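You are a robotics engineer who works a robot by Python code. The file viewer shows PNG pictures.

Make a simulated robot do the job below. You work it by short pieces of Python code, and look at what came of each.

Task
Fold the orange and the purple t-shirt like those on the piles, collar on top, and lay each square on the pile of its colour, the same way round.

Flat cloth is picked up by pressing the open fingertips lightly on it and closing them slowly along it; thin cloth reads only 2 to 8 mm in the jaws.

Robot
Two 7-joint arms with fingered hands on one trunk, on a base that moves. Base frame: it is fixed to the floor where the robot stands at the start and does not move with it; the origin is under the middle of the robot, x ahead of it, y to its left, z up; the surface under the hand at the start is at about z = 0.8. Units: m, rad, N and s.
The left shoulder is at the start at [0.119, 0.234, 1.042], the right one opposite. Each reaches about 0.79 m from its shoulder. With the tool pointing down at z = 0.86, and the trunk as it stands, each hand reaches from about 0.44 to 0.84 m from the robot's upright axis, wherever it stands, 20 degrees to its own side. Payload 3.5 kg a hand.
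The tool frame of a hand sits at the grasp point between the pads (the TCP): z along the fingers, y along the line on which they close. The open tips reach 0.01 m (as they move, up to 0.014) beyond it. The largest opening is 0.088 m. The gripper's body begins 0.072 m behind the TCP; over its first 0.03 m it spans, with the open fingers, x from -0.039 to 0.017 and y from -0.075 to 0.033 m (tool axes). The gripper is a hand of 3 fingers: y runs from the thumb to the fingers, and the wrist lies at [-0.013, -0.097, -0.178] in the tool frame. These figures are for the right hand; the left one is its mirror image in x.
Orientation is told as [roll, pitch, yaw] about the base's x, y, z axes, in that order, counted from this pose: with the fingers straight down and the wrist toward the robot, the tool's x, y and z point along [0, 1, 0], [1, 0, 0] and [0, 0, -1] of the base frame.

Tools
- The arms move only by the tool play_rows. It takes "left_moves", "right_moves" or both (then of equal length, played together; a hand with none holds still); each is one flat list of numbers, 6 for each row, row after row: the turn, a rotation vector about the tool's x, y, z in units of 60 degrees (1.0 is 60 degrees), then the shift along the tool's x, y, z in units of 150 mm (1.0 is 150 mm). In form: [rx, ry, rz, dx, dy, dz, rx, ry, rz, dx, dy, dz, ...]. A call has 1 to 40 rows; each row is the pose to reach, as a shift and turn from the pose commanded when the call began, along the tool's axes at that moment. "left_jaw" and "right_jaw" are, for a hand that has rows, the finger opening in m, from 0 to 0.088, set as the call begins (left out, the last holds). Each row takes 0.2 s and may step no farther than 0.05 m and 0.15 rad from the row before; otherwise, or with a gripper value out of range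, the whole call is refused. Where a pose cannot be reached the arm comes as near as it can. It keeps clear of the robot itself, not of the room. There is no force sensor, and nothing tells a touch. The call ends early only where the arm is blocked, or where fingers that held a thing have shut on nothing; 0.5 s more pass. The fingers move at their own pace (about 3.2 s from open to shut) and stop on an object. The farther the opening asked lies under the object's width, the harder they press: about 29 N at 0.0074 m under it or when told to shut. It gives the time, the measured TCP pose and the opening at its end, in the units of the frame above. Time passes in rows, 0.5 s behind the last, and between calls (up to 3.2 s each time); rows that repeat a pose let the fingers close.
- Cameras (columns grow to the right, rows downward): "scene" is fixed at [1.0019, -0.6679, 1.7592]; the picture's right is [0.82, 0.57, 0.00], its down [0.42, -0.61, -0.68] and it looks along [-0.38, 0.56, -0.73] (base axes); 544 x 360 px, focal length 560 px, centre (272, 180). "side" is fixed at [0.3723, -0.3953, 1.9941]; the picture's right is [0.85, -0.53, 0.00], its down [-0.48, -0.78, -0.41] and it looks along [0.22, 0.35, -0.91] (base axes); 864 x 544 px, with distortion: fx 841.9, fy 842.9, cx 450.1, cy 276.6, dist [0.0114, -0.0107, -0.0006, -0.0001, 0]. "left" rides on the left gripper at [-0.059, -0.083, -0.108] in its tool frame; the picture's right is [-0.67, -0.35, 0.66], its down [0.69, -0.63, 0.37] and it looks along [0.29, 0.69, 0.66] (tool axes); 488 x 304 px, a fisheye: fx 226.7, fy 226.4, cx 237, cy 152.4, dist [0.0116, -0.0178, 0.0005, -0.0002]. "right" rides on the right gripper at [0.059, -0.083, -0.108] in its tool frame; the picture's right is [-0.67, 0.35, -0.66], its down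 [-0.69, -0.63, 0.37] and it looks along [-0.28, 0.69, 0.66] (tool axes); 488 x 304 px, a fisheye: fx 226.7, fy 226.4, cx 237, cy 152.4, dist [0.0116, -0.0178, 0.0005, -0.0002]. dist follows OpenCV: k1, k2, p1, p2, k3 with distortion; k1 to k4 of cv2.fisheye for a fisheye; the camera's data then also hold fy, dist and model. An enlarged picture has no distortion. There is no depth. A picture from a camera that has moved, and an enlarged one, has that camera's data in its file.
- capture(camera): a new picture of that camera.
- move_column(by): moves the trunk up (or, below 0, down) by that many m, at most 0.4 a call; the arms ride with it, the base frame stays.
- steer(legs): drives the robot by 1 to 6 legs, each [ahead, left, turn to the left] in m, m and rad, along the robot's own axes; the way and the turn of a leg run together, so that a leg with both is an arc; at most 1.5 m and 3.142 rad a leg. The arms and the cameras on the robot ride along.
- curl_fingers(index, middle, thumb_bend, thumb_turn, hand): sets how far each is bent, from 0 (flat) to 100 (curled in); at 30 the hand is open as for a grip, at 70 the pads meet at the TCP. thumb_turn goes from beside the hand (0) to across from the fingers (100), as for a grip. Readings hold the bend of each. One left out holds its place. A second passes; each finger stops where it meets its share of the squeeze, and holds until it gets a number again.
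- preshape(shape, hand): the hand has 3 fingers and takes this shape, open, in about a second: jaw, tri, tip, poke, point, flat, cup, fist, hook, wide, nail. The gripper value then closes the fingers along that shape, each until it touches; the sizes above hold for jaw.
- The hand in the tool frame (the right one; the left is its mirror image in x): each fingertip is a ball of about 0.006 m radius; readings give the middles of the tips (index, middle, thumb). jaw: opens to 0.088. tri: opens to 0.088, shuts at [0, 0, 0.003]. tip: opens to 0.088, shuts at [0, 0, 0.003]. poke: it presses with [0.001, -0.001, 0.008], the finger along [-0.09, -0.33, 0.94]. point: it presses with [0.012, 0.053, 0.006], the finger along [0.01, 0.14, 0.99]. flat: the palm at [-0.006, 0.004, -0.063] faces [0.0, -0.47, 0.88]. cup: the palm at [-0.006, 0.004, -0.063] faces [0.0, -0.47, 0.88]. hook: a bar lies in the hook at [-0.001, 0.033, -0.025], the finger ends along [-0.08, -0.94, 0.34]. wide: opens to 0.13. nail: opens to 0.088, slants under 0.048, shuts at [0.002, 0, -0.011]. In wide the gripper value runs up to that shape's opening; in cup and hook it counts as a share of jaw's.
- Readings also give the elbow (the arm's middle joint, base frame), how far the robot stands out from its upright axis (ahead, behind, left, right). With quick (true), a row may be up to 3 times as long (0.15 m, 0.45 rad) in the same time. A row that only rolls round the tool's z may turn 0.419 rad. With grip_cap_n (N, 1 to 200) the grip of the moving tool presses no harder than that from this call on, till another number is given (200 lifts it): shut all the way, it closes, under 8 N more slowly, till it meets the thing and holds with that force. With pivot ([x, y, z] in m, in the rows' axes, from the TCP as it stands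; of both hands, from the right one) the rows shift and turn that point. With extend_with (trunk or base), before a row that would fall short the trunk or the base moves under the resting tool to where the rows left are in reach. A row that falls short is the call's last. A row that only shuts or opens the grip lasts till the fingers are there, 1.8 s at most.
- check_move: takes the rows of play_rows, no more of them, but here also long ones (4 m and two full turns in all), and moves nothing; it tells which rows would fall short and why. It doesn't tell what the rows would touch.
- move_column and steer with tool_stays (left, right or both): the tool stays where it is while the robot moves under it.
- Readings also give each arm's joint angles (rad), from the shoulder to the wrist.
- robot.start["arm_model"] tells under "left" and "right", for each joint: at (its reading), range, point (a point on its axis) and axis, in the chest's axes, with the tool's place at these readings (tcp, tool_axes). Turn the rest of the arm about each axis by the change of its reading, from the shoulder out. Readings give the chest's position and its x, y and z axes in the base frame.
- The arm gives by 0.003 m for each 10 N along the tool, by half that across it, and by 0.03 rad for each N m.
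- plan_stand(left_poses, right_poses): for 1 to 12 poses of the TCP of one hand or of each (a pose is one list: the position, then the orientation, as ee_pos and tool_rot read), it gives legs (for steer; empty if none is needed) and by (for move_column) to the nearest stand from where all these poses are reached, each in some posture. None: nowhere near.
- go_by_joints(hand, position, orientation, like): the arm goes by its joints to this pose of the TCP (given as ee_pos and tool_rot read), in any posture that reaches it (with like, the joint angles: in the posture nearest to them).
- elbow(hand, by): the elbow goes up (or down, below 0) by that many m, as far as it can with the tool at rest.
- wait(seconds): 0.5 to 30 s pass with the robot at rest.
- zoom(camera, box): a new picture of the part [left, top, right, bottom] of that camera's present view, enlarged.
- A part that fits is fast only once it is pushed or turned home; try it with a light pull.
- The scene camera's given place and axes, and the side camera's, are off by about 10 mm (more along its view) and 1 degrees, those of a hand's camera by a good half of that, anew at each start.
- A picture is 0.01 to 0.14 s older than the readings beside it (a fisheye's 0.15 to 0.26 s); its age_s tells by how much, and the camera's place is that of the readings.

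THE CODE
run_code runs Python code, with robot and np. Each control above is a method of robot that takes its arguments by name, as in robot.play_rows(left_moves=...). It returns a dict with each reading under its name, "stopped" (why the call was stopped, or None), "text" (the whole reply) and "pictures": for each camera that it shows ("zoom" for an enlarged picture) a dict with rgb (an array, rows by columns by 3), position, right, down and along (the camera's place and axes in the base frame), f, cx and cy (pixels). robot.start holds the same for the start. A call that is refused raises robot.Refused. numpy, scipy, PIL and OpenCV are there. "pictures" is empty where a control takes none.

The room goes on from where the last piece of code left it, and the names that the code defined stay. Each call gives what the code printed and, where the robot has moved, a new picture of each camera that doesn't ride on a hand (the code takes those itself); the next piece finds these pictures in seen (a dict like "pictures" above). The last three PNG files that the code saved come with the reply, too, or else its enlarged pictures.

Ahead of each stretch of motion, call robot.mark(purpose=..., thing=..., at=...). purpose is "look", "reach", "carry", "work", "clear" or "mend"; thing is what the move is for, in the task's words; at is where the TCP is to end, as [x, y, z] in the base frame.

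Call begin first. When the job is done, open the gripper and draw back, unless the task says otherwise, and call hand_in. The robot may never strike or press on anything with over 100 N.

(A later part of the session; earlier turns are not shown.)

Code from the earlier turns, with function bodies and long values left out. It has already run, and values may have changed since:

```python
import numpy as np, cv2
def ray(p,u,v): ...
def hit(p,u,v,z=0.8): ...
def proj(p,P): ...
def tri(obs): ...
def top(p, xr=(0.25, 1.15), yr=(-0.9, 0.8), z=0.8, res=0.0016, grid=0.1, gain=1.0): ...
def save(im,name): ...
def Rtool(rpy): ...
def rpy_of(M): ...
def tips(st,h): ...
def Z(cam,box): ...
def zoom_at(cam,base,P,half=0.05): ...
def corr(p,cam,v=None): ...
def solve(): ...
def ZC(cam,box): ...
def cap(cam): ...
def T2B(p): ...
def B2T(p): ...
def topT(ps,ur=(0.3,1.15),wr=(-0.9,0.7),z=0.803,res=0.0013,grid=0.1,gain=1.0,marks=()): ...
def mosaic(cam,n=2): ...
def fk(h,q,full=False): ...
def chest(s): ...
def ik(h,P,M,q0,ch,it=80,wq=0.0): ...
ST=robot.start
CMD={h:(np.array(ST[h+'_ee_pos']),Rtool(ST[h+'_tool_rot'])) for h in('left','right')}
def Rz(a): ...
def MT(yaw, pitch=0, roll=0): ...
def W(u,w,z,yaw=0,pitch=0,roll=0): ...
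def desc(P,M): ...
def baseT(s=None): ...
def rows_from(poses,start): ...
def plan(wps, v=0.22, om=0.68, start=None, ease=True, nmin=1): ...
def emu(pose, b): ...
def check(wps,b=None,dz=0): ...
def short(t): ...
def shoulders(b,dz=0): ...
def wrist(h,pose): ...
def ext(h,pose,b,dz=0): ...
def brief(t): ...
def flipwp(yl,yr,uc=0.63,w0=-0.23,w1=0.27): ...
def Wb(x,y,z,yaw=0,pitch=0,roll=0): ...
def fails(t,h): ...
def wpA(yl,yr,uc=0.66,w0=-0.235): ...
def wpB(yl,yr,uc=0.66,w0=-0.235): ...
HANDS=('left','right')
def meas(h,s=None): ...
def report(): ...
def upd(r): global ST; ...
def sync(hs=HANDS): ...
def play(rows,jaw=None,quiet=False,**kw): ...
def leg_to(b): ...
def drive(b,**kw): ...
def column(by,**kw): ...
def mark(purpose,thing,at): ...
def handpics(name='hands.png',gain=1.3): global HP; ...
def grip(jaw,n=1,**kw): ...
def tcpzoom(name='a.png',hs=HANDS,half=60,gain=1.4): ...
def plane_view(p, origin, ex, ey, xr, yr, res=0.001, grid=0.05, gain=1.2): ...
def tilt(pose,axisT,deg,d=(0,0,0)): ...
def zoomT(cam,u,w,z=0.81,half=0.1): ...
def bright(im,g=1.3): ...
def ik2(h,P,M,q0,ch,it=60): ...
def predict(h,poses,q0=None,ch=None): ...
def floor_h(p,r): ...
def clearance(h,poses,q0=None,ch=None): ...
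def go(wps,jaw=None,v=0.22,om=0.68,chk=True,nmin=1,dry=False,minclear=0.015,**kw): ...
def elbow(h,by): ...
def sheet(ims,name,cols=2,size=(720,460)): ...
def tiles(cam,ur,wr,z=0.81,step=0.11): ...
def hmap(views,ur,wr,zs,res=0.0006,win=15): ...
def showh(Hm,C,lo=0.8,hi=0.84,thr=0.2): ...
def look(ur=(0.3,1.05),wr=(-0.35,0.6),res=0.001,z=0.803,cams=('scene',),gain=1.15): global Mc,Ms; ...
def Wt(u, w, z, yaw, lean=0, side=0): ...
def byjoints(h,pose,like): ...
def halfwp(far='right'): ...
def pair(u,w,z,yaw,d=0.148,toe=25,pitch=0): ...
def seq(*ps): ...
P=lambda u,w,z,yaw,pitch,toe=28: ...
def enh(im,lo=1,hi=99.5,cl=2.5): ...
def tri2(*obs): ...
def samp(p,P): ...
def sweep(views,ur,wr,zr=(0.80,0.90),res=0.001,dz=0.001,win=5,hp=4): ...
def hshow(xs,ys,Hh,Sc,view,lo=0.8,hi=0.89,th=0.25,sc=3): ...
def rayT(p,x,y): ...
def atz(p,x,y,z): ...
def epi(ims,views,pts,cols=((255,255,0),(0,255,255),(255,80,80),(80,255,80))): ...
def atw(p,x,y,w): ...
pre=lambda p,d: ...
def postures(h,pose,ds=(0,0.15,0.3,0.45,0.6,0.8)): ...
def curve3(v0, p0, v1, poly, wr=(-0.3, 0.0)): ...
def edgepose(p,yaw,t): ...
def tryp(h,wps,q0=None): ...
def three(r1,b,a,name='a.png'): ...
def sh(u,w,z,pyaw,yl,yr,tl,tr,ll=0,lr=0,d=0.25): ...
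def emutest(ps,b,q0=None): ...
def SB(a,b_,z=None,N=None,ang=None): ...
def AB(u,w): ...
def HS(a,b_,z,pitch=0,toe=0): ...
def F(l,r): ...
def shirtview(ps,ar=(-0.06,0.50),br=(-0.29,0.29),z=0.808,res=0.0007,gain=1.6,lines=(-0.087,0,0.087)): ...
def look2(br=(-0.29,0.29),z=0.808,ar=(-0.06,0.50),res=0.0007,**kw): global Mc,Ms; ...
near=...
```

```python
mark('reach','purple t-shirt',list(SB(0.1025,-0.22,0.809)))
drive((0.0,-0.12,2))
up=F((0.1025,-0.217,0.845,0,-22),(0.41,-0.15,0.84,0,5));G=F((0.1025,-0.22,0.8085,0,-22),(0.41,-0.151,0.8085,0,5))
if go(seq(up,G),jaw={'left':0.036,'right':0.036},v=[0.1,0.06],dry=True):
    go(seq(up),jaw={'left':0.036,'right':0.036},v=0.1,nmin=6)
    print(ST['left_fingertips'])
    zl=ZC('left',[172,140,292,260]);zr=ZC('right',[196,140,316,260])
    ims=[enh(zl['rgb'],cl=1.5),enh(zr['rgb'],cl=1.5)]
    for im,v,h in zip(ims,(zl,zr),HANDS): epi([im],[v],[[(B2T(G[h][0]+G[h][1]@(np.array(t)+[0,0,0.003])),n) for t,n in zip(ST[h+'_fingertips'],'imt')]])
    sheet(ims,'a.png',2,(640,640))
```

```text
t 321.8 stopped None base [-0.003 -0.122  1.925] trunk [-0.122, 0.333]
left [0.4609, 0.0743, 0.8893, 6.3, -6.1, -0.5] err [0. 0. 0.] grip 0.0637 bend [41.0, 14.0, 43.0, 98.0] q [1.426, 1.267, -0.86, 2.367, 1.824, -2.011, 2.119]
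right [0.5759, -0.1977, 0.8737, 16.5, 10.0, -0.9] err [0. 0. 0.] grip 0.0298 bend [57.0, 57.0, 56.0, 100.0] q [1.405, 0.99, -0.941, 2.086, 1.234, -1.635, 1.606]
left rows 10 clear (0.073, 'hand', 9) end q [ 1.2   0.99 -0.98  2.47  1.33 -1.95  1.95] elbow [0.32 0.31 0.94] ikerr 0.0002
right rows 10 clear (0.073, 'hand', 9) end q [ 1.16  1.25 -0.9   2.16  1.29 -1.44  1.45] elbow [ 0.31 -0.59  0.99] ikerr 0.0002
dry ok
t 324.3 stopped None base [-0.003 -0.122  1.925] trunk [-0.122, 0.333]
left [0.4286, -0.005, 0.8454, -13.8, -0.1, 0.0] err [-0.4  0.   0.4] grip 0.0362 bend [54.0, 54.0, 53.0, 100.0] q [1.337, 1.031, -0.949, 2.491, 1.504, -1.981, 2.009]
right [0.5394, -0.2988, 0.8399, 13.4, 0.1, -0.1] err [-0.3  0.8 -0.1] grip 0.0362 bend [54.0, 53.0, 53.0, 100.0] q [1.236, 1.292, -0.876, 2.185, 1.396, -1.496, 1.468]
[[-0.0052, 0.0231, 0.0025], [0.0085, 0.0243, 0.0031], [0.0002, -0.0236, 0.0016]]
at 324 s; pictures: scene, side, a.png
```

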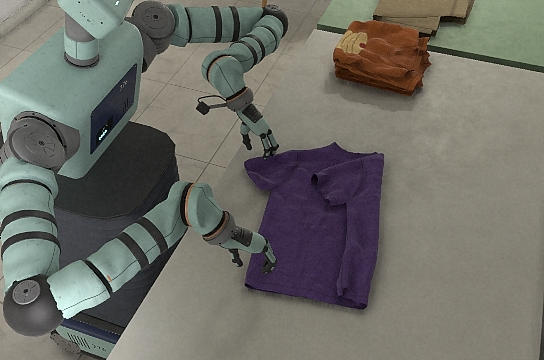

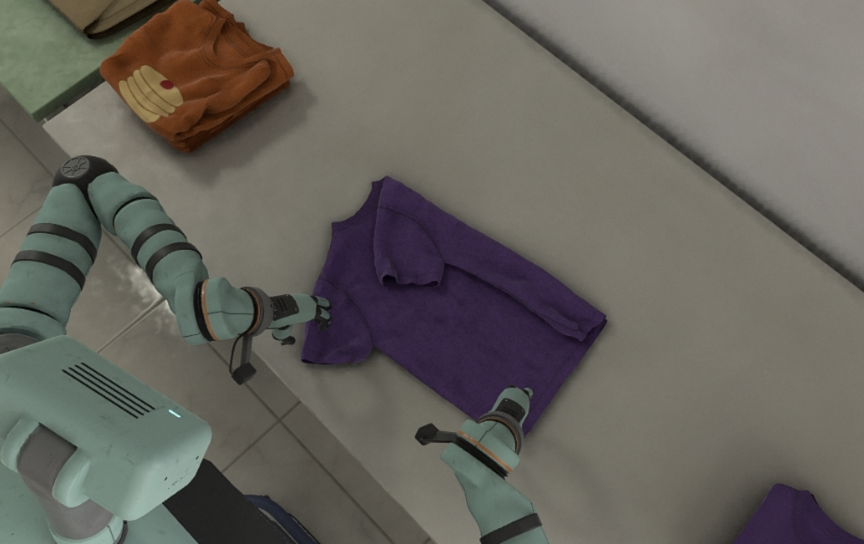

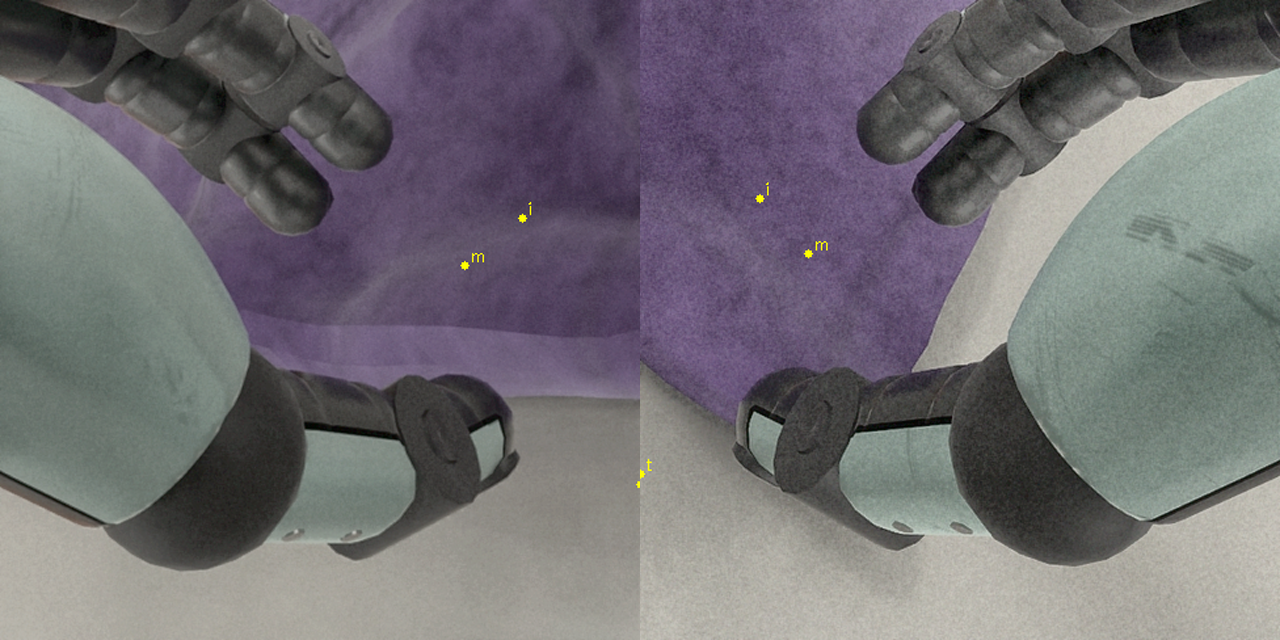

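```python
G=F((0.1035,-0.218,0.8085,0,-22),(0.41,-0.15,0.8085,0,5))
if go(seq(G),v=0.06):
    grip({'left':0.0,'right':0.0})
    mark('work','purple t-shirt',list(SB(0.107,0.02,0.84)))
    go(seq(F((0.104,-0.205,0.835,-2,-20),(0.41,-0.145,0.825,-2,5))),v=0.07)
    print(ST['left_fingertips'],ST['right_fingertips'])
    tcpzoom('b.png',gain=1.6);look2(br=(-0.27,0.15))
```

```text
t 325.6 stopped None base [-0.003 -0.122  1.925] trunk [-0.122, 0.333]
left [0.4274, -0.0058, 0.8112, -13.8, 0.2, 0.0] err [-0.7  0.3  2.7] grip 0.0365 bend [54.0, 54.0, 53.0, 100.0] q [1.222, 0.99, -0.981, 2.473, 1.346, -1.957, 1.967]
right [0.5392, -0.2989, 0.8111, 13.4, 0.3, -0.2] err [-0.5  0.8  2.6] grip 0.0365 bend [54.0, 54.0, 53.0, 100.0] q [1.169, 1.26, -0.897, 2.173, 1.288, -1.449, 1.463]
t 328.5 stopped None base [-0.003 -0.122  1.925] trunk [-0.122, 0.333]
left [0.4275, -0.0058, 0.811, -13.8, 0.2, 0.0] err [-0.6  0.4  2.5] grip 0.0 bend [71.0, 71.0, 70.0, 100.0] q [1.22, 0.99, -0.979, 2.471, 1.346, -1.955, 1.963]
right [0.539, -0.2988, 0.8119, 13.4, 0.2, -0.2] err [-0.7  0.8  3.4] grip 0.0 bend [69.0, 70.0, 70.0, 100.0] q [1.173, 1.26, -0.895, 2.171, 1.295, -1.452, 1.461]
t 329.8 stopped None base [-0.003 -0.122  1.925] trunk [-0.122, 0.333]
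left [0.4402, -0.0044, 0.836, -11.9, -2.0, -0.7] err [-1.   0.4  1. ] grip 0.0 bend [71.0, 71.0, 70.0, 100.0] q [1.314, 1.012, -0.942, 2.428, 1.503, -1.969, 1.984]
right [0.5447, -0.2982, 0.825, 13.4, -1.9, 0.1] err [0.  0.7 0. ] grip 0.0 bend [69.0, 70.0, 70.0, 100.0] q [1.229, 1.258, -0.895, 2.136, 1.398, -1.489, 1.438]
[[-0.0049, 0.001, 0.004], [0.0087, 0.001, 0.0029], [0.0022, -0.0085, 0.0027]] [[0.0058, 0.0034, 0.0037], [-0.0092, 0.0032, 0.0034], [0.0003, -0.0081, 0.0046]]
at 330 s; pictures: scene, side, b.png, a.png
```

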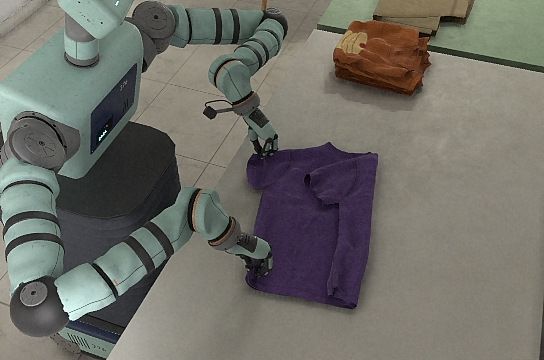

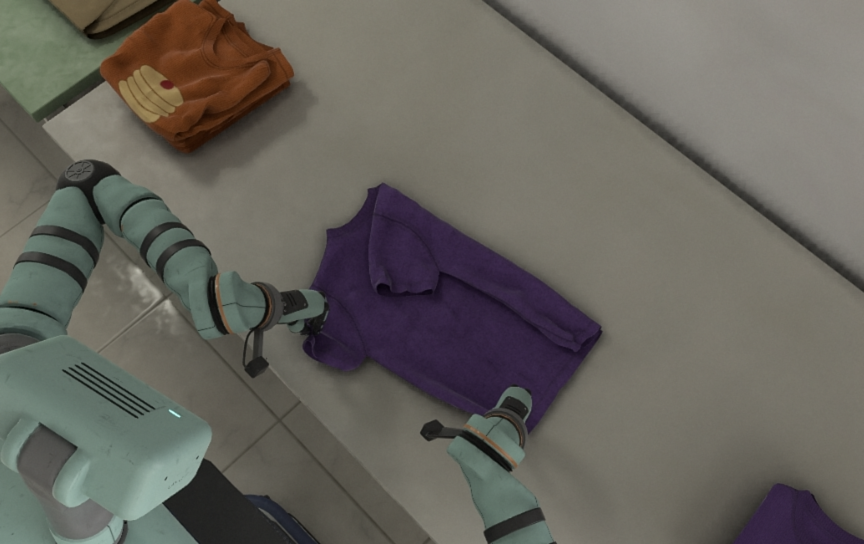

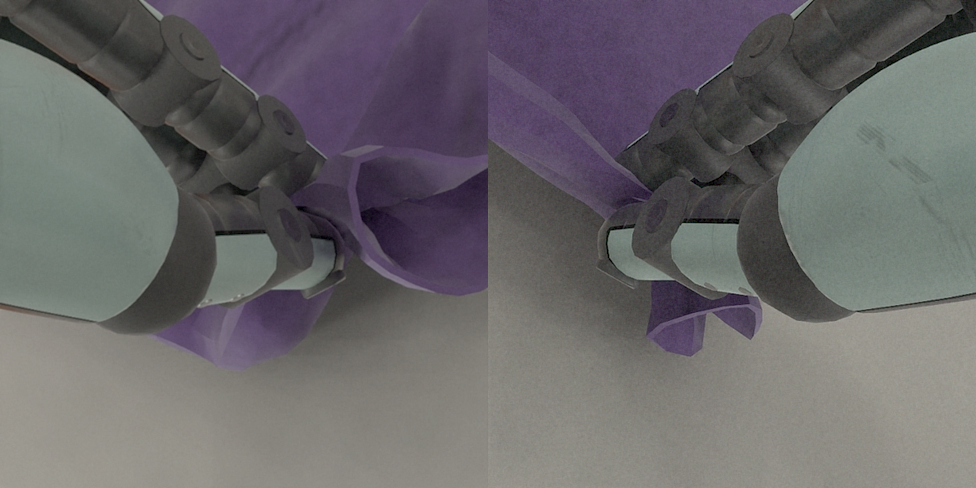

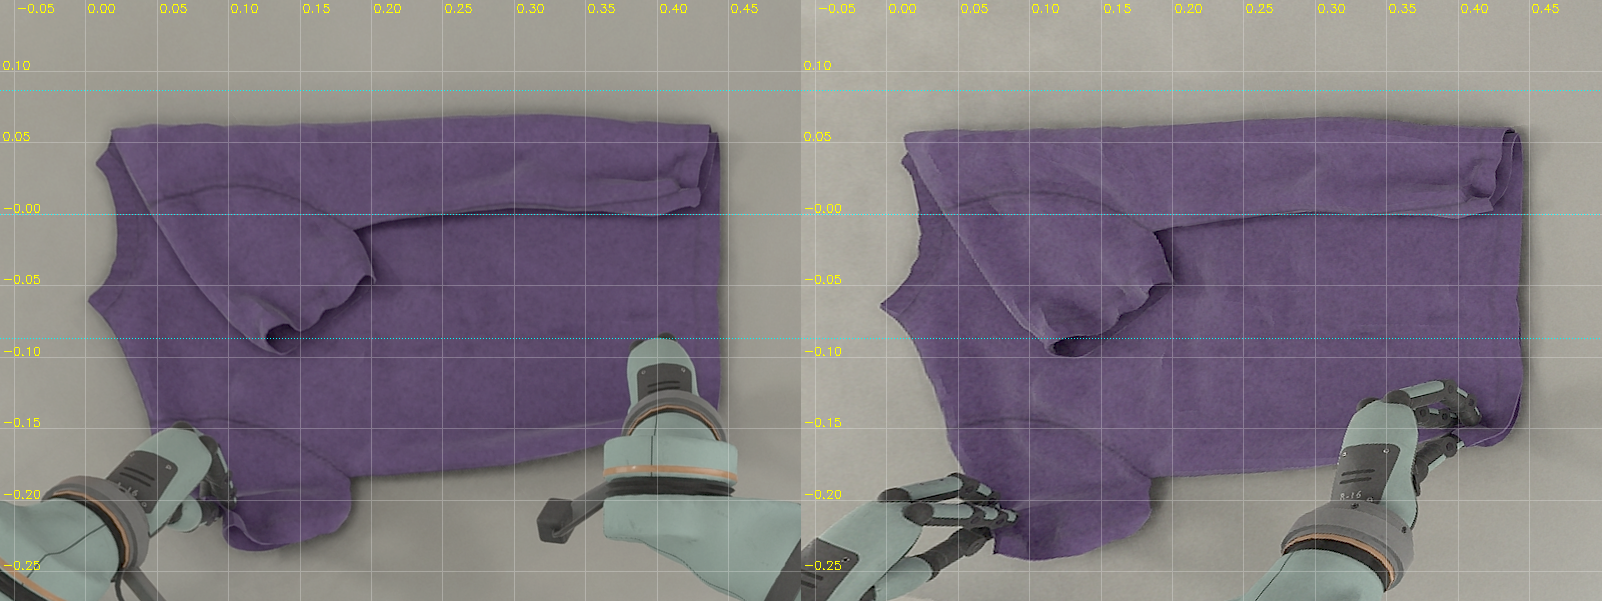

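```python
N0=SB(0.003,-0.014);ANG=7.5
print([AB(*B2T(CMD[h][0])[:2]) for h in HANDS])
wps=[F((0.102,-0.162,0.872,-6,-16),(0.408,-0.116,0.84,-6,5)),F((0.103,-0.105,0.893,-13,-8),(0.408,-0.10,0.848,-14,5)),F((0.104,-0.03,0.875,-21,0),(0.408,-0.078,0.843,-22,5))]
if go(seq(*wps),v=0.12): look2(br=(-0.2,0.15))
```

```text
[array([ 0.1037, -0.1896]), array([ 0.4088, -0.1253])]
t 332.1 stopped None base [-0.003 -0.122  1.925] trunk [-0.122, 0.333]
left [0.5983, 0.0157, 0.8756, 7.2, -20.9, 0.1] err [-1.1  0.   0.6] grip 0.0 bend [71.0, 71.0, 70.0, 100.0] q [1.616, 0.819, -0.969, 1.518, 1.908, -2.037, 1.752]
right [0.591, -0.2909, 0.8432, 13.0, -21.6, 2.1] err [-0.4  1.1  0.2] grip 0.0 bend [69.0, 70.0, 70.0, 100.0] q [1.489, 1.061, -0.988, 1.644, 1.897, -1.752, 1.26]
at 332 s; pictures: scene, side, a.png
```

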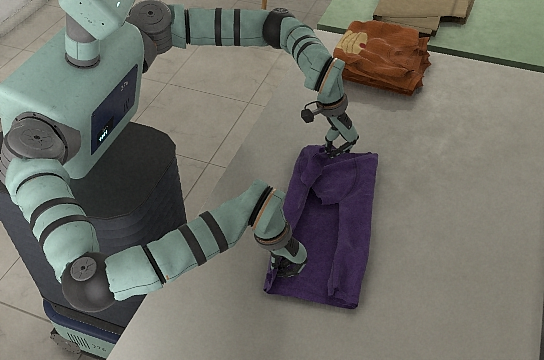

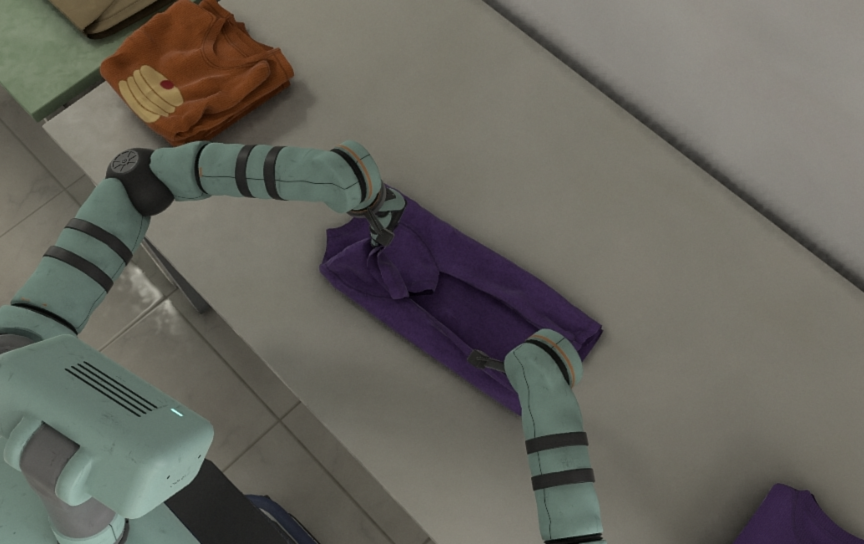

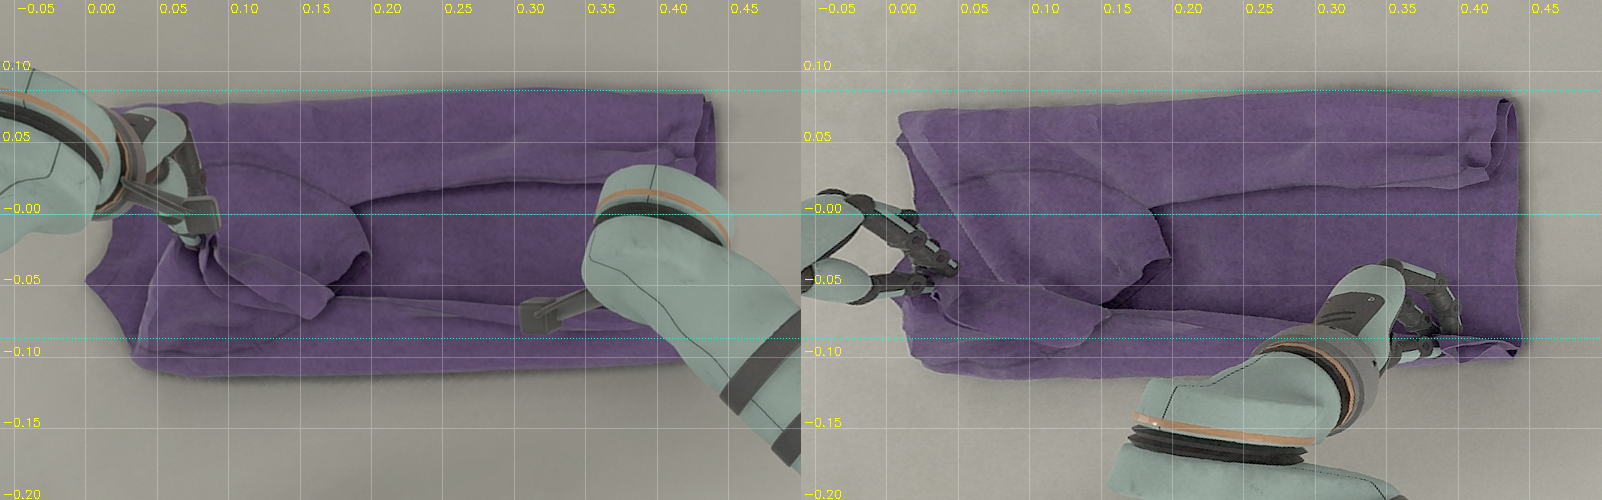

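```python
wps=[F((0.105,0.005,0.857,-25,4),(0.408,-0.055,0.835,-27,5)),F((0.106,0.026,0.84,-27,6),(0.408,-0.037,0.824,-30,5))]
if go(seq(*wps),v=0.08):
    look2(br=(-0.2,0.15));tcpzoom('b.png',gain=1.6)
```

```text
t 333.8 stopped None base [-0.003 -0.122  1.925] trunk [-0.122, 0.333]
left [0.6544, 0.0215, 0.8411, 14.3, -26.6, 3.3] err [-0.7  0.5  1.1] grip 0.0 bend [71.0, 71.0, 70.0, 100.0] q [1.665, 0.611, -0.991, 1.025, 1.847, -2.014, 1.559]
right [0.6319, -0.2851, 0.8243, 13.4, -29.6, 3.0] err [-0.2  1.5  0.3] grip 0.0 bend [69.0, 70.0, 70.0, 100.0] q [1.559, 0.867, -1.03, 1.246, 1.988, -1.841, 1.098]
at 334 s; pictures: scene, side, a.png, b.png
```

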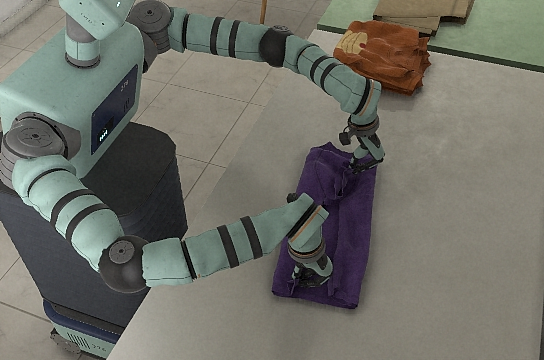

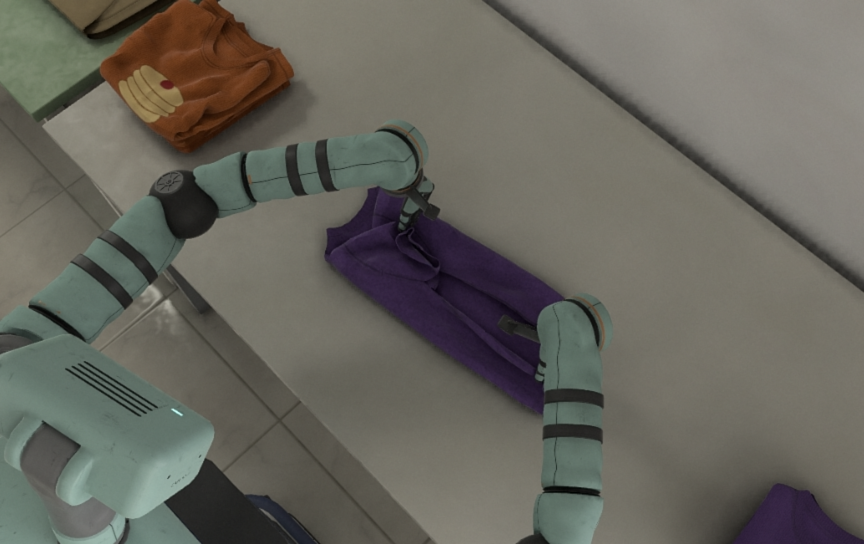

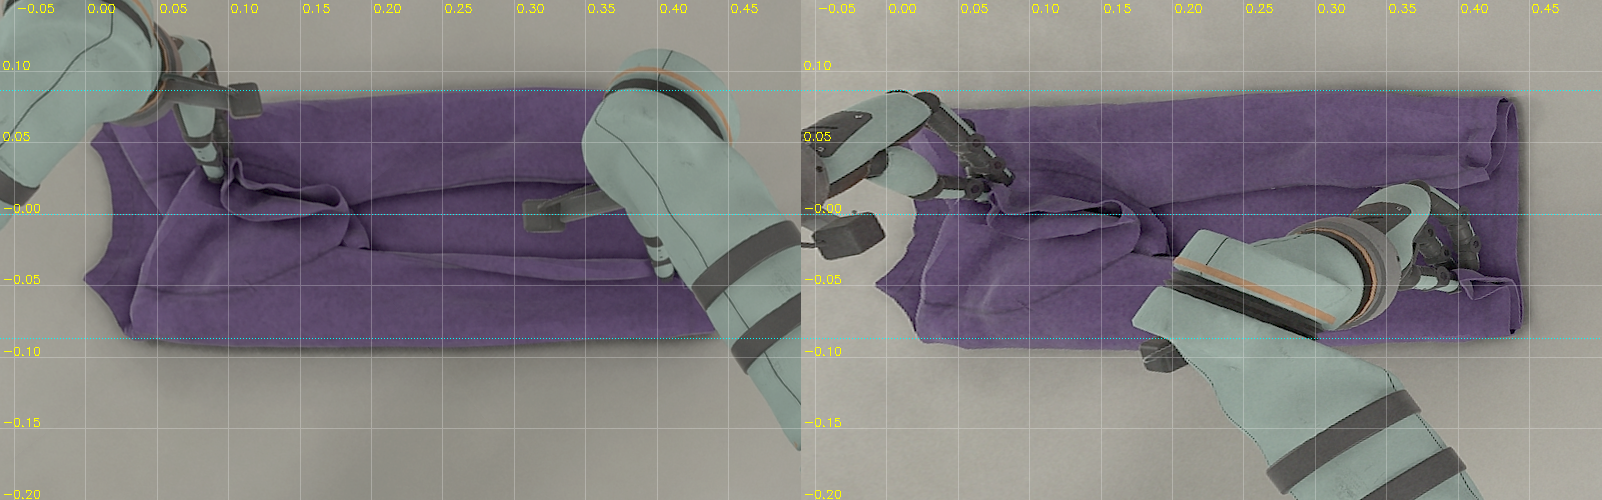

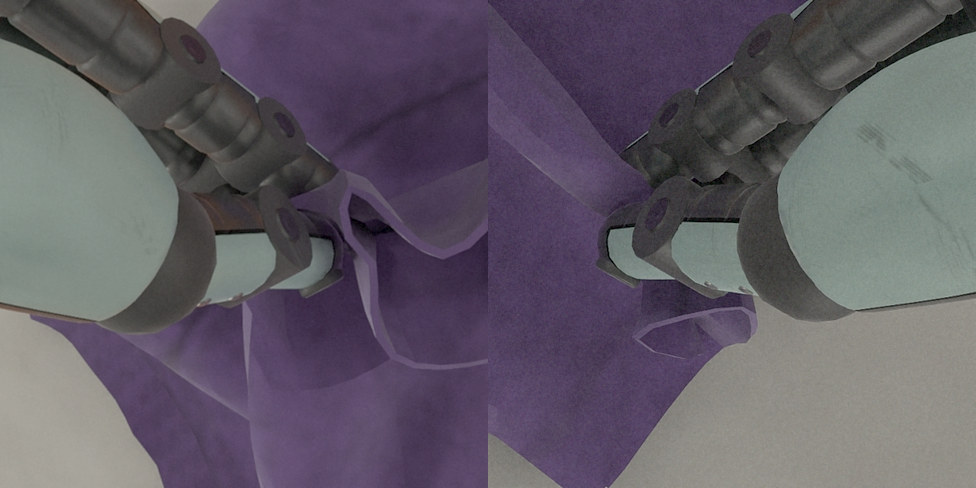

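```python
mark('clear','purple t-shirt',list(SB(0.10,0.06,0.89)))
wps=[F((0.104,0.046,0.845,-22,6),(0.408,-0.017,0.828,-27,5))]
if go(seq(*wps),dry=True):
    grip({'left':0.03,'right':0.03})
    go(seq(*wps),v=0.06);look2(br=(-0.2,0.15));tcpzoom('b.png',gain=1.6,half=80)
```

```text
left rows 1 clear (0.12, 'hand', 0) end q [ 1.67  0.59 -0.98  0.96  1.72 -1.92  1.47] elbow [0.41 0.17 1.01] ikerr 0.0
right rows 1 clear (0.101, 'hand', 0) end q [ 1.57  0.82 -1.01  1.14  1.92 -1.8   1.02] elbow [ 0.41 -0.46  1.01] ikerr 0.0
dry ok
t 335.4 stopped None base [-0.003 -0.122  1.925] trunk [-0.122, 0.333]
left [0.6547, 0.0214, 0.841, 14.3, -26.6, 3.3] err [-0.4  0.3  1. ] grip 0.031 bend [56.0, 56.0, 56.0, 100.0] q [1.665, 0.611, -0.991, 1.025, 1.845, -2.012, 1.559]
right [0.6321, -0.2851, 0.8242, 13.4, -29.6, 3.0] err [0.  1.5 0.2] grip 0.0301 bend [56.0, 56.0, 56.0, 100.0] q [1.559, 0.867, -1.03, 1.246, 1.988, -1.841, 1.098]
t 336.8 stopped None base [-0.003 -0.122  1.925] trunk [-0.122, 0.333]
left [0.6741, 0.0256, 0.8457, 14.0, -21.9, 2.5] err [-0.6 -0.   0.7] grip 0.031 bend [57.0, 56.0, 56.0, 100.0] q [1.67, 0.607, -0.984, 1.005, 1.742, -1.932, 1.504]
right [0.6516, -0.283, 0.8283, 13.2, -27.0, 2.6] err [-0.3  1.   0.3] grip 0.0301 bend [56.0, 56.0, 56.0, 100.0] q [1.576, 0.834, -1.014, 1.175, 1.934, -1.806, 1.044]
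at 337 s; pictures: scene, side, a.png, b.png
```

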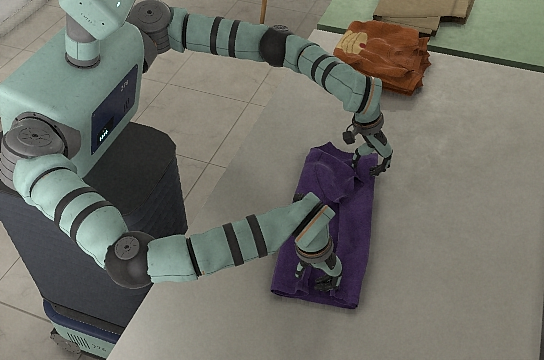

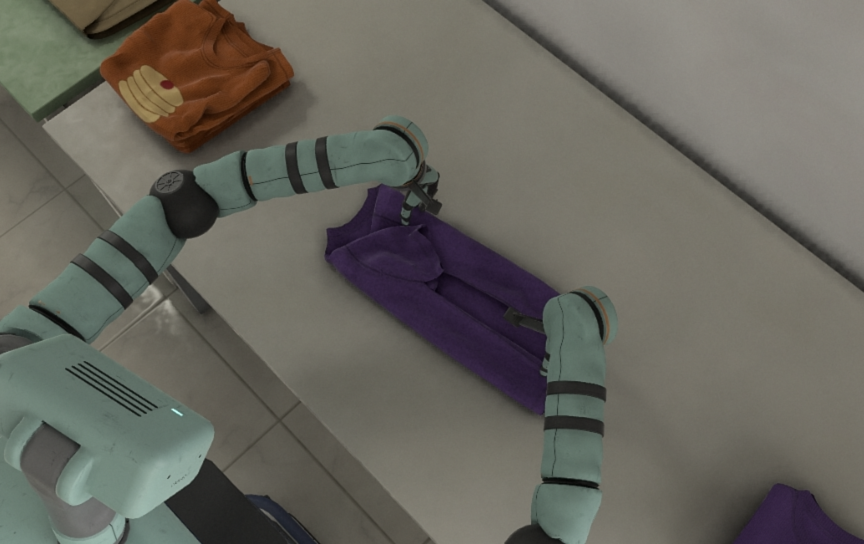

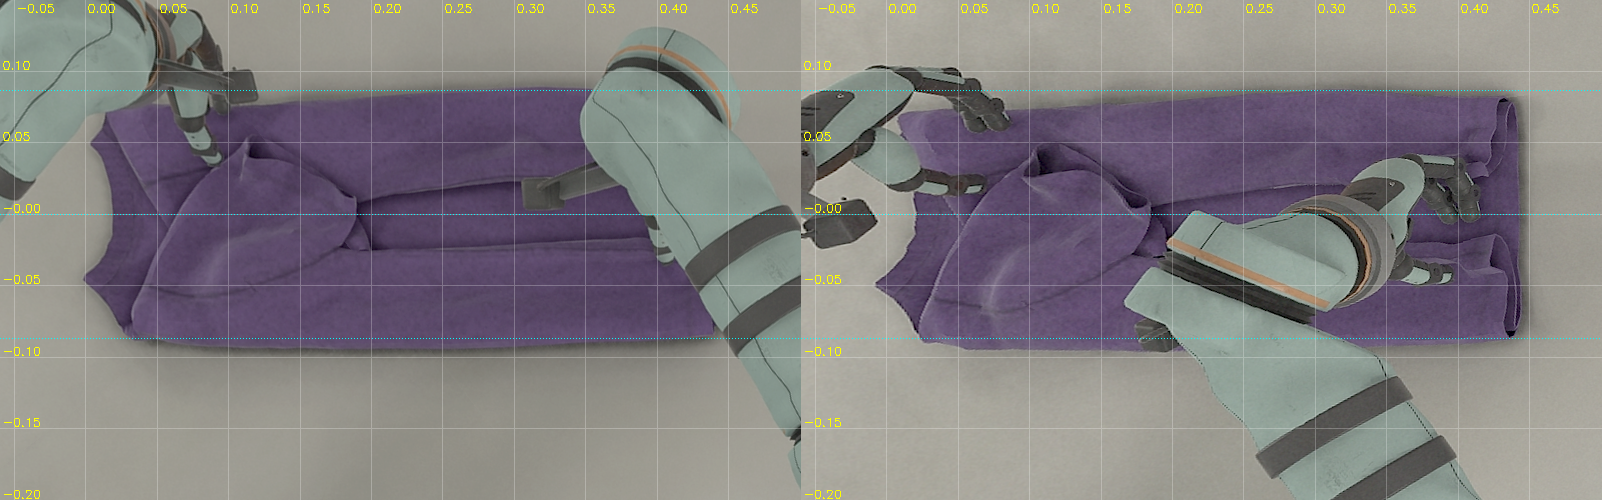

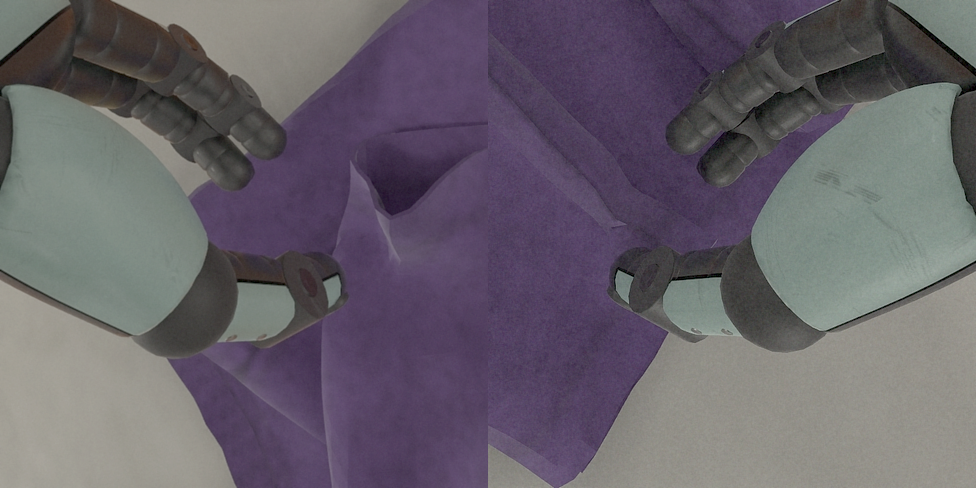

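```python
EA=lambda:np.array([np.sin(np.radians(ANG)),-np.cos(np.radians(ANG)),0]);EB=lambda:np.array([np.cos(np.radians(ANG)),np.sin(np.radians(ANG)),0])
def HA(a,b_,z,pitch=0,toe=0,lean=0):
    # closing along the shirt's length; pitch>0: fingers point toward the hem; lean>0: toward +b
    return tilt(tilt(W(*SB(a,b_,z),ANG-90+toe),EB(),-pitch),EA(),lean)
print(B2T(HA(0,0,1,30)[1][:,2]),B2T(HA(0,0,1,0,0,20)[1][:,2]))
def PA(a,z,pitch=0,tl=-20,tr=25,bl=0.056,br=-0.069,da=0.0,ll=0,lr=0): return {'left':HA(a,bl,z,pitch,tl,ll),'right':HA(a+da,br,z,pitch,tr,lr)}
for b_ in [(0.085,0.22,-25),(0.085,0.28,-28),(0.085,0.33,-28)]:
    ps=[PA(0.02,0.809,0,da=0.012),PA(0.15,0.92,-10,da=0.012)]
    print(b_);emutest(ps,b_);print(check(seq(*ps),b=b_)[:260])
for b_ in [(0.085,-0.15,-25),(0.085,-0.10,-28),(0.085,-0.05,-28)]:
    ps=[PA(0.30,0.91,-20),PA(0.42,0.84,-30),PA(0.42,0.813,-6)]
    print(b_);emutest(ps,b_);print(check(seq(*ps),b=b_)[:260])
```

```text
[ 0.0652631  -0.49572243 -0.8660254 ] [ 0.33909411  0.04464259 -0.93969262]
(0.085, 0.22, -25)
left ext [0.456, 0.558] ikerr 0.0 elbow z 0.92 q0 [ 1.15  0.89 -0.6   1.58  2.01 -1.55 -0.18] q1 [ 1.74  0.52 -0.8   0.9   2.15 -1.85 -0.04]
right ext [0.445, 0.423] ikerr 0.0 elbow z 1.13 q0 [ 2.26  0.24 -1.83  1.65  1.99 -1.75  2.97] q1 [ 2.26  0.78 -1.69  1.77  2.03 -1.7   2.56]
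every row is in reach
left fingertips at the last pose, as now bent (base frame): [[0.646, 0.064, 0.915], [0.658, 0.07, 0.914], [0.631, 0.104, 0.922]]
right fingertips at the last pose, as now bent (base frame): [[0.586, -0.016, 0.914], [0.582, -0.03, 0.913], 
(0.085, 0.28, -28)
left ext [0.47, 0.583] ikerr 0.0 elbow z 0.92 q0 [ 1.21  0.82 -0.63  1.5   1.95 -1.53 -0.13] q1 [ 1.84  0.38 -0.78  0.58  2.08 -1.82 -0.15]
right ext [0.435, 0.435] ikerr 0.0 elbow z 1.07 q0 [ 1.97  0.39 -1.58  1.7   1.85 -2.07  2.97] q1 [ 1.95  0.82 -1.32  1.71  1.94 -2.    2.49]
every row is in reach
left fingertips at the last pose, as now bent (base frame): [[0.676, 0.052, 0.915], [0.688, 0.059, 0.914], [0.659, 0.091, 0.922]]
right fingertips at the last pose, as now bent (base frame): [[0.621, -0.031, 0.915], [0.617, -0.045, 0.913]
(0.085, 0.33, -28)
left ext [0.497, 0.618] ikerr 0.02 elbow z 0.93 q0 [ 1.3   0.69 -0.68  1.35  1.89 -1.52 -0.14] q1 [ 1.89  0.2  -0.44  0.36  1.69 -1.82 -0.23]
right ext [0.421, 0.44] ikerr 0.0 elbow z 1.05 q0 [ 1.85  0.53 -1.49  1.77  1.77 -2.14  2.9 ] q1 [ 1.83  0.89 -1.2   1.68  1.89 -2.03  2.37]
left hand would fall short: row 2 (row 2: the arm is stretched; short by 0.026 m and 0.017 rad; the last pose is in reach with the trunk moved by -0.1 m; with extend_with the robot looks for a place from which the rows are in reach)
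left fingertips at the last
(0.085, -0.15, -25)
left ext [0.49, 0.57, 0.523] ikerr 0.0 elbow z 0.93 q0 [ 1.43  1.02 -0.65  1.39  2.45 -2.22  0.15] q1 [ 1.32  0.68 -0.55  1.17  1.99 -1.81 -0.22]
right ext [0.502, 0.466, 0.479] ikerr 0.0 elbow z 1.05 q0 [ 2.18  0.19 -1.38  1.33  2.12 -1.92  2.84] q1 [ 1.98  0.31 -1.55  1.47  1.85 -1.94  2.82]
every row is in reach
left fingertips at the last pose, as now bent (base frame): [[0.608, 0.165, 0.809], [0.62, 0.171, 0.809], [0.593, 0.205, 0.814]]
right fingertips at the last pose, as now bent (base frame): [[0.54, 0.093, 0.809], [0.535, 0.08, 0.808], [0.
(0.085, -0.1, -28)
left ext [0.496, 0.585, 0.534] ikerr 0.0 elbow z 0.94 q0 [ 1.46  0.98 -0.66  1.35  2.41 -2.2   0.2 ] q1 [ 1.37  0.65 -0.59  1.1   1.96 -1.74 -0.22]
right ext [0.493, 0.473, 0.477] ikerr 0.0 elbow z 1.04 q0 [ 2.14  0.26 -1.37  1.39  2.08 -1.91  2.77] q1 [ 1.93  0.37 -1.51  1.48  1.77 -1.92  2.7 ]
every row is in reach
left fingertips at the last pose, as now bent (base frame): [[0.626, 0.158, 0.809], [0.638, 0.165, 0.808], [0.609, 0.198, 0.814]]
right fingertips at the last pose, as now bent (base frame): [[0.562, 0.083, 0.809], [0.558, 0.069, 0.808], 
(0.085, -0.05, -28)
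left ext [0.517, 0.616, 0.56] ikerr 1.102 elbow z 0.94 q0 [ 1.54  0.84 -0.69  1.22  2.33 -2.19  0.2 ] q1 [ 2.94  2.54  1.91  0.06  2.83 -2.83 -2.97]
right ext [0.477, 0.472, 0.468] ikerr 0.0 elbow z 1.03 q0 [ 2.08  0.39 -1.36  1.49  2.06 -1.91  2.72] q1 [ 1.86  0.49 -1.47  1.53  1.71 -1.91  2.62]
left hand would fall short: row 2, 3 (row 2: the arm is stretched; short by 0.024 m and 0.035 rad; another posture of the arm reaches the last pose; with extend_with the robot looks for a place from which the rows are in reach)
left fingertips at the last pose
at 337 s; pictures: scene, side
```

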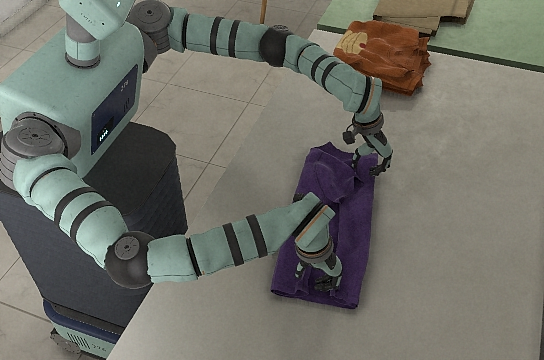

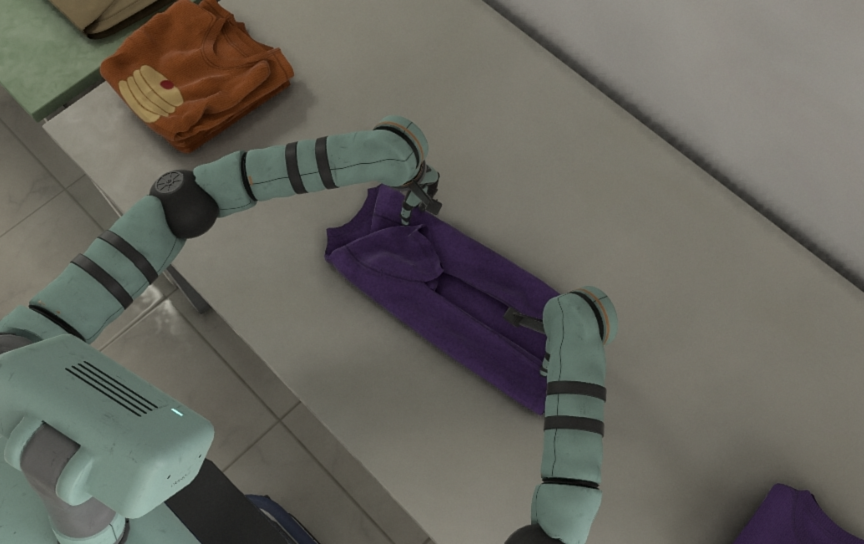

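```python
def unemu(x,b):
    # point given for the present stand -> table frame, if the robot stood at b
    c=baseT();t=np.radians(b[2]-c[2]);d=np.array(x[:2])-c[:2]
    return np.r_[np.array(b[:2])+np.array([[np.cos(t),-np.sin(t)],[np.sin(t),np.cos(t)]])@d,x[2]].round(3)
for b_ in [(0.055,0.15,-22),(0.055,0.12,-22),(0.055,0.18,-24),(0.055,0.12,-18)]:
    ps=[PA(0.02,0.809,0,-10,45,da=0.012),PA(0.12,0.885,-12,-10,42,da=0.012)]
    print(b_);emutest(ps,b_);print(check(seq(*ps),b=b_)[:160])
    q=np.array(ST['left_joint angles'])
    for d in (0,0.5):
        o=predict('left',plan({'left':[emu(ps[0]['left'],b_)]})['left'],q0=q+d*np.array([0.9,0.7,-0.9,0,0,0,0]))[-1];print('  elbow',unemu(o[1][3],b_),o[0].round(2))
for b_ in [(0.088,-0.13,-22),(0.088,-0.16,-22)]:
    ps=[PA(0.38,0.885,-15,-10,42),PA(0.41,0.84,-28,-10,40),PA(0.42,0.813,-6,-20,30)]
    print(b_);emutest(ps,b_);print(check(seq(*ps),b=b_)[:160])
```

```text
(0.055, 0.15, -22)
left ext [0.456, 0.523] ikerr 0.0 elbow z 0.93 q0 [ 1.09  0.98 -0.56  1.58  2.01 -1.51 -0.17] q1 [ 1.58  0.72 -0.8   1.18  2.09 -1.8   0.08]
right ext [0.461, 0.425] ikerr 0.0 elbow z 1.04 q0 [ 1.92  0.2  -1.47  1.56  1.71 -2.08  2.76] q1 [ 1.86  0.6  -1.26  1.75  1.79 -1.98  2.55]
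every row is in reach
left fingertips at the last pose, as now bent (base frame): [[0.619, 0.127, 0.879], [0.631, 0.135, 0.878], [0.6, 0.165, 0.888]]
right fing
  elbow [0.52  0.431 0.93 ] [ 1.09  0.98 -0.56  1.58  2.01 -1.51 -0.17]
  elbow [0.529 0.444 0.985] [ 1.27  1.14 -0.91  1.58  2.12 -1.23 -0.3 ]
(0.055, 0.12, -22)
left ext [0.45, 0.509] ikerr 0.0 elbow z 0.93 q0 [ 1.03  1.05 -0.52  1.61  2.06 -1.51 -0.22] q1 [ 1.53  0.81 -0.79  1.27  2.13 -1.81  0.08]
right ext [0.478, 0.434] ikerr 0.0 elbow z 1.04 q0 [ 1.95  0.11 -1.47  1.47  1.73 -2.08  2.76] q1 [ 1.9   0.52 -1.28  1.71  1.81 -1.99  2.61]
every row is in reach
left fingertips at the last pose, as now bent (base frame): [[0.601, 0.152, 0.879], [0.613, 0.16, 0.878], [0.582, 0.189, 0.888]]
right fin
  elbow [0.511 0.424 0.934] [ 1.03  1.05 -0.52  1.61  2.06 -1.51 -0.22]
  elbow [0.519 0.437 0.992] [ 1.23  1.22 -0.89  1.62  2.18 -1.22 -0.36]
(0.055, 0.18, -24)
left ext [0.457, 0.53] ikerr 0.0 elbow z 0.93 q0 [ 1.11  0.97 -0.58  1.57  1.97 -1.49 -0.13] q1 [ 1.6   0.69 -0.81  1.13  2.06 -1.79  0.09]
right ext [0.455, 0.427] ikerr 0.0 elbow z 1.03 q0 [ 1.89  0.24 -1.45  1.6   1.67 -2.07  2.7 ] q1 [ 1.84  0.62 -1.23  1.74  1.76 -1.95  2.46]
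every row is in reach
left fingertips at the last pose, as now bent (base frame): [[0.629, 0.125, 0.879], [0.64, 0.133, 0.878], [0.608, 0.162, 0.888]]
right fin
  elbow [0.531 0.439 0.93 ] [ 1.11  0.97 -0.58  1.57  1.97 -1.49 -0.13]
  elbow [0.541 0.452 0.985] [ 1.29  1.12 -0.92  1.58  2.09 -1.21 -0.25]
(0.055, 0.12, -18)
left ext [0.464, 0.526] ikerr 0.0 elbow z 0.93 q0 [ 1.13  0.94 -0.57  1.53  2.04 -1.55 -0.22] q1 [ 1.6   0.68 -0.81  1.16  2.11 -1.82  0.04]
right ext [0.462, 0.416] ikerr 0.0 elbow z 1.05 q0 [ 1.94  0.2  -1.49  1.56  1.77 -2.1   2.84] q1 [ 1.89  0.62 -1.29  1.8   1.84 -2.01  2.67]
every row is in reach
left fingertips at the last pose, as now bent (base frame): [[0.619, 0.111, 0.879], [0.631, 0.118, 0.878], [0.602, 0.149, 0.888]]
right fi
  elbow [0.505 0.418 0.928] [ 1.13  0.94 -0.57  1.53  2.04 -1.55 -0.22]
  elbow [0.513 0.433 0.98 ] [ 1.29  1.09 -0.9   1.54  2.15 -1.29 -0.34]
(0.088, -0.13, -22)
left ext [0.52, 0.565, 0.542] ikerr 0.0 elbow z 0.95 q0 [ 1.53  0.71 -0.69  1.2   2.08 -1.97  0.15] q1 [ 1.42  0.56 -0.62  1.03  1.96 -1.76 -0.27]
right ext [0.433, 0.427, 0.449] ikerr 0.0 elbow z 1.02 q0 [ 1.93  0.54 -1.31  1.72  1.81 -1.89  2.58] q1 [ 1.87  0.47 -1.47  1.63  1.76 -2.    2.79]
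every row is in reach
left fingertips at the last pose, as now bent (base frame): [[0.631, 0.116, 0.809], [0.644, 0.122, 0.808], [0.618, 0.157, 0.814]]
right fi
(0.088, -0.16, -22)
left ext [0.506, 0.549, 0.529] ikerr 0.0 elbow z 0.94 q0 [ 1.48  0.79 -0.67  1.29  2.12 -1.98  0.16] q1 [ 1.36  0.64 -0.59  1.14  2.   -1.79 -0.24]
right ext [0.443, 0.432, 0.459] ikerr 0.0 elbow z 1.02 q0 [ 1.96  0.46 -1.32  1.67  1.82 -1.9   2.62] q1 [ 1.91  0.39 -1.49  1.58  1.8  -2.    2.83]
every row is in reach
left fingertips at the last pose, as now bent (base frame): [[0.613, 0.14, 0.809], [0.626, 0.146, 0.809], [0.601, 0.181, 0.814]]
right fin
at 337 s; pictures: scene, side
```

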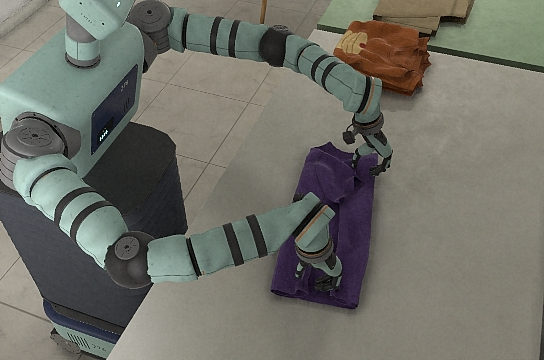

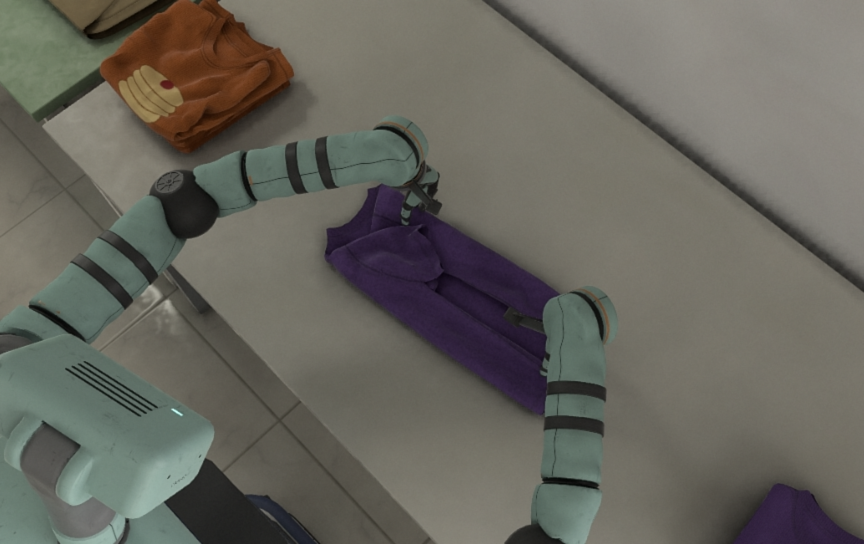

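```python
b3=(0.055,0.15,-22)
hov=PA(0.02,0.89,0,-10,45,da=0.012);hovE={h:emu(hov[h],b3) for h in HANDS}
m=F((0.095,0.04,0.885,-12,-15),(0.39,-0.02,0.885,-15,0))
mark('reach','purple t-shirt',list(SB(0.02,0.056,0.809)))
if go(seq(m,hovE),dry=True):
    go(seq(m,hovE),v=[0.14,0.22],jaw={'left':0.04,'right':0.04})
    e=B2T(np.array(ST['left_elbow']));print(e)
    if e[2]<1.05: elbow('left',float(min(0.1,1.07-e[2])))
    print(B2T(np.array(ST['left_elbow'])))
    drive(b3);print(B2T(np.array(ST['left_elbow'])))
    look2(br=(-0.15,0.15));handpics()
```

```text
left rows 14 clear (0.11, 'arm', 13) end q [ 1.22  1.02 -0.5   1.59  2.15 -1.69 -0.01] elbow [0.32 0.32 0.96] ikerr 0.0001
right rows 14 clear (0.113, 'hand', 0) end q [ 2.09  0.27 -1.41  1.58  1.92 -2.13  2.74] elbow [ 0.41 -0.26  1.1 ] ikerr 0.0001
dry ok
t 340.8 stopped None base [-0.003 -0.122  1.925] trunk [-0.122, 0.333]
left [0.577, 0.094, 0.8905, -68.5, 0.3, -0.0] err [-1.3  1.3  0.5] grip 0.04 bend [52.0, 52.0, 53.0, 100.0] q [1.211, 1.012, -0.473, 1.609, 2.142, -1.709, 0.012]
right [0.4777, 0.0178, 0.89, -13.4, -0.1, 0.0] err [-0.1  0.5  0. ] grip 0.0384 bend [52.0, 52.0, 53.0, 100.0] q [2.105, 0.276, -1.412, 1.6, 1.929, -2.122, 2.749]
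[0.31955357 0.32323601 0.963     ]
None [0.309 0.345 1.059] [1.573, 1.271, -1.117, 1.627, 2.33, -1.239, -0.258]
[0.30913575 0.34508708 1.059     ]
t 344.3 stopped None base [  0.058   0.152 -22.025] trunk [-0.121, 0.334]
left [0.6723, 0.1133, 0.8904, -92.4, 0.2, 0.0] err [0. 0. 0.] grip 0.04 bend [52.0, 52.0, 53.0, 100.0] q [1.569, 1.271, -1.112, 1.627, 2.33, -1.241, -0.257]
right [0.5511, 0.0849, 0.89, -37.2, -0.1, -0.1] err [0. 0. 0.] grip 0.0384 bend [52.0, 52.0, 53.0, 100.0] q [2.107, 0.272, -1.41, 1.597, 1.93, -2.124, 2.747]
[0.5280895  0.45121556 1.058     ]
at 344 s; pictures: scene, side, a.png, hands.png
```

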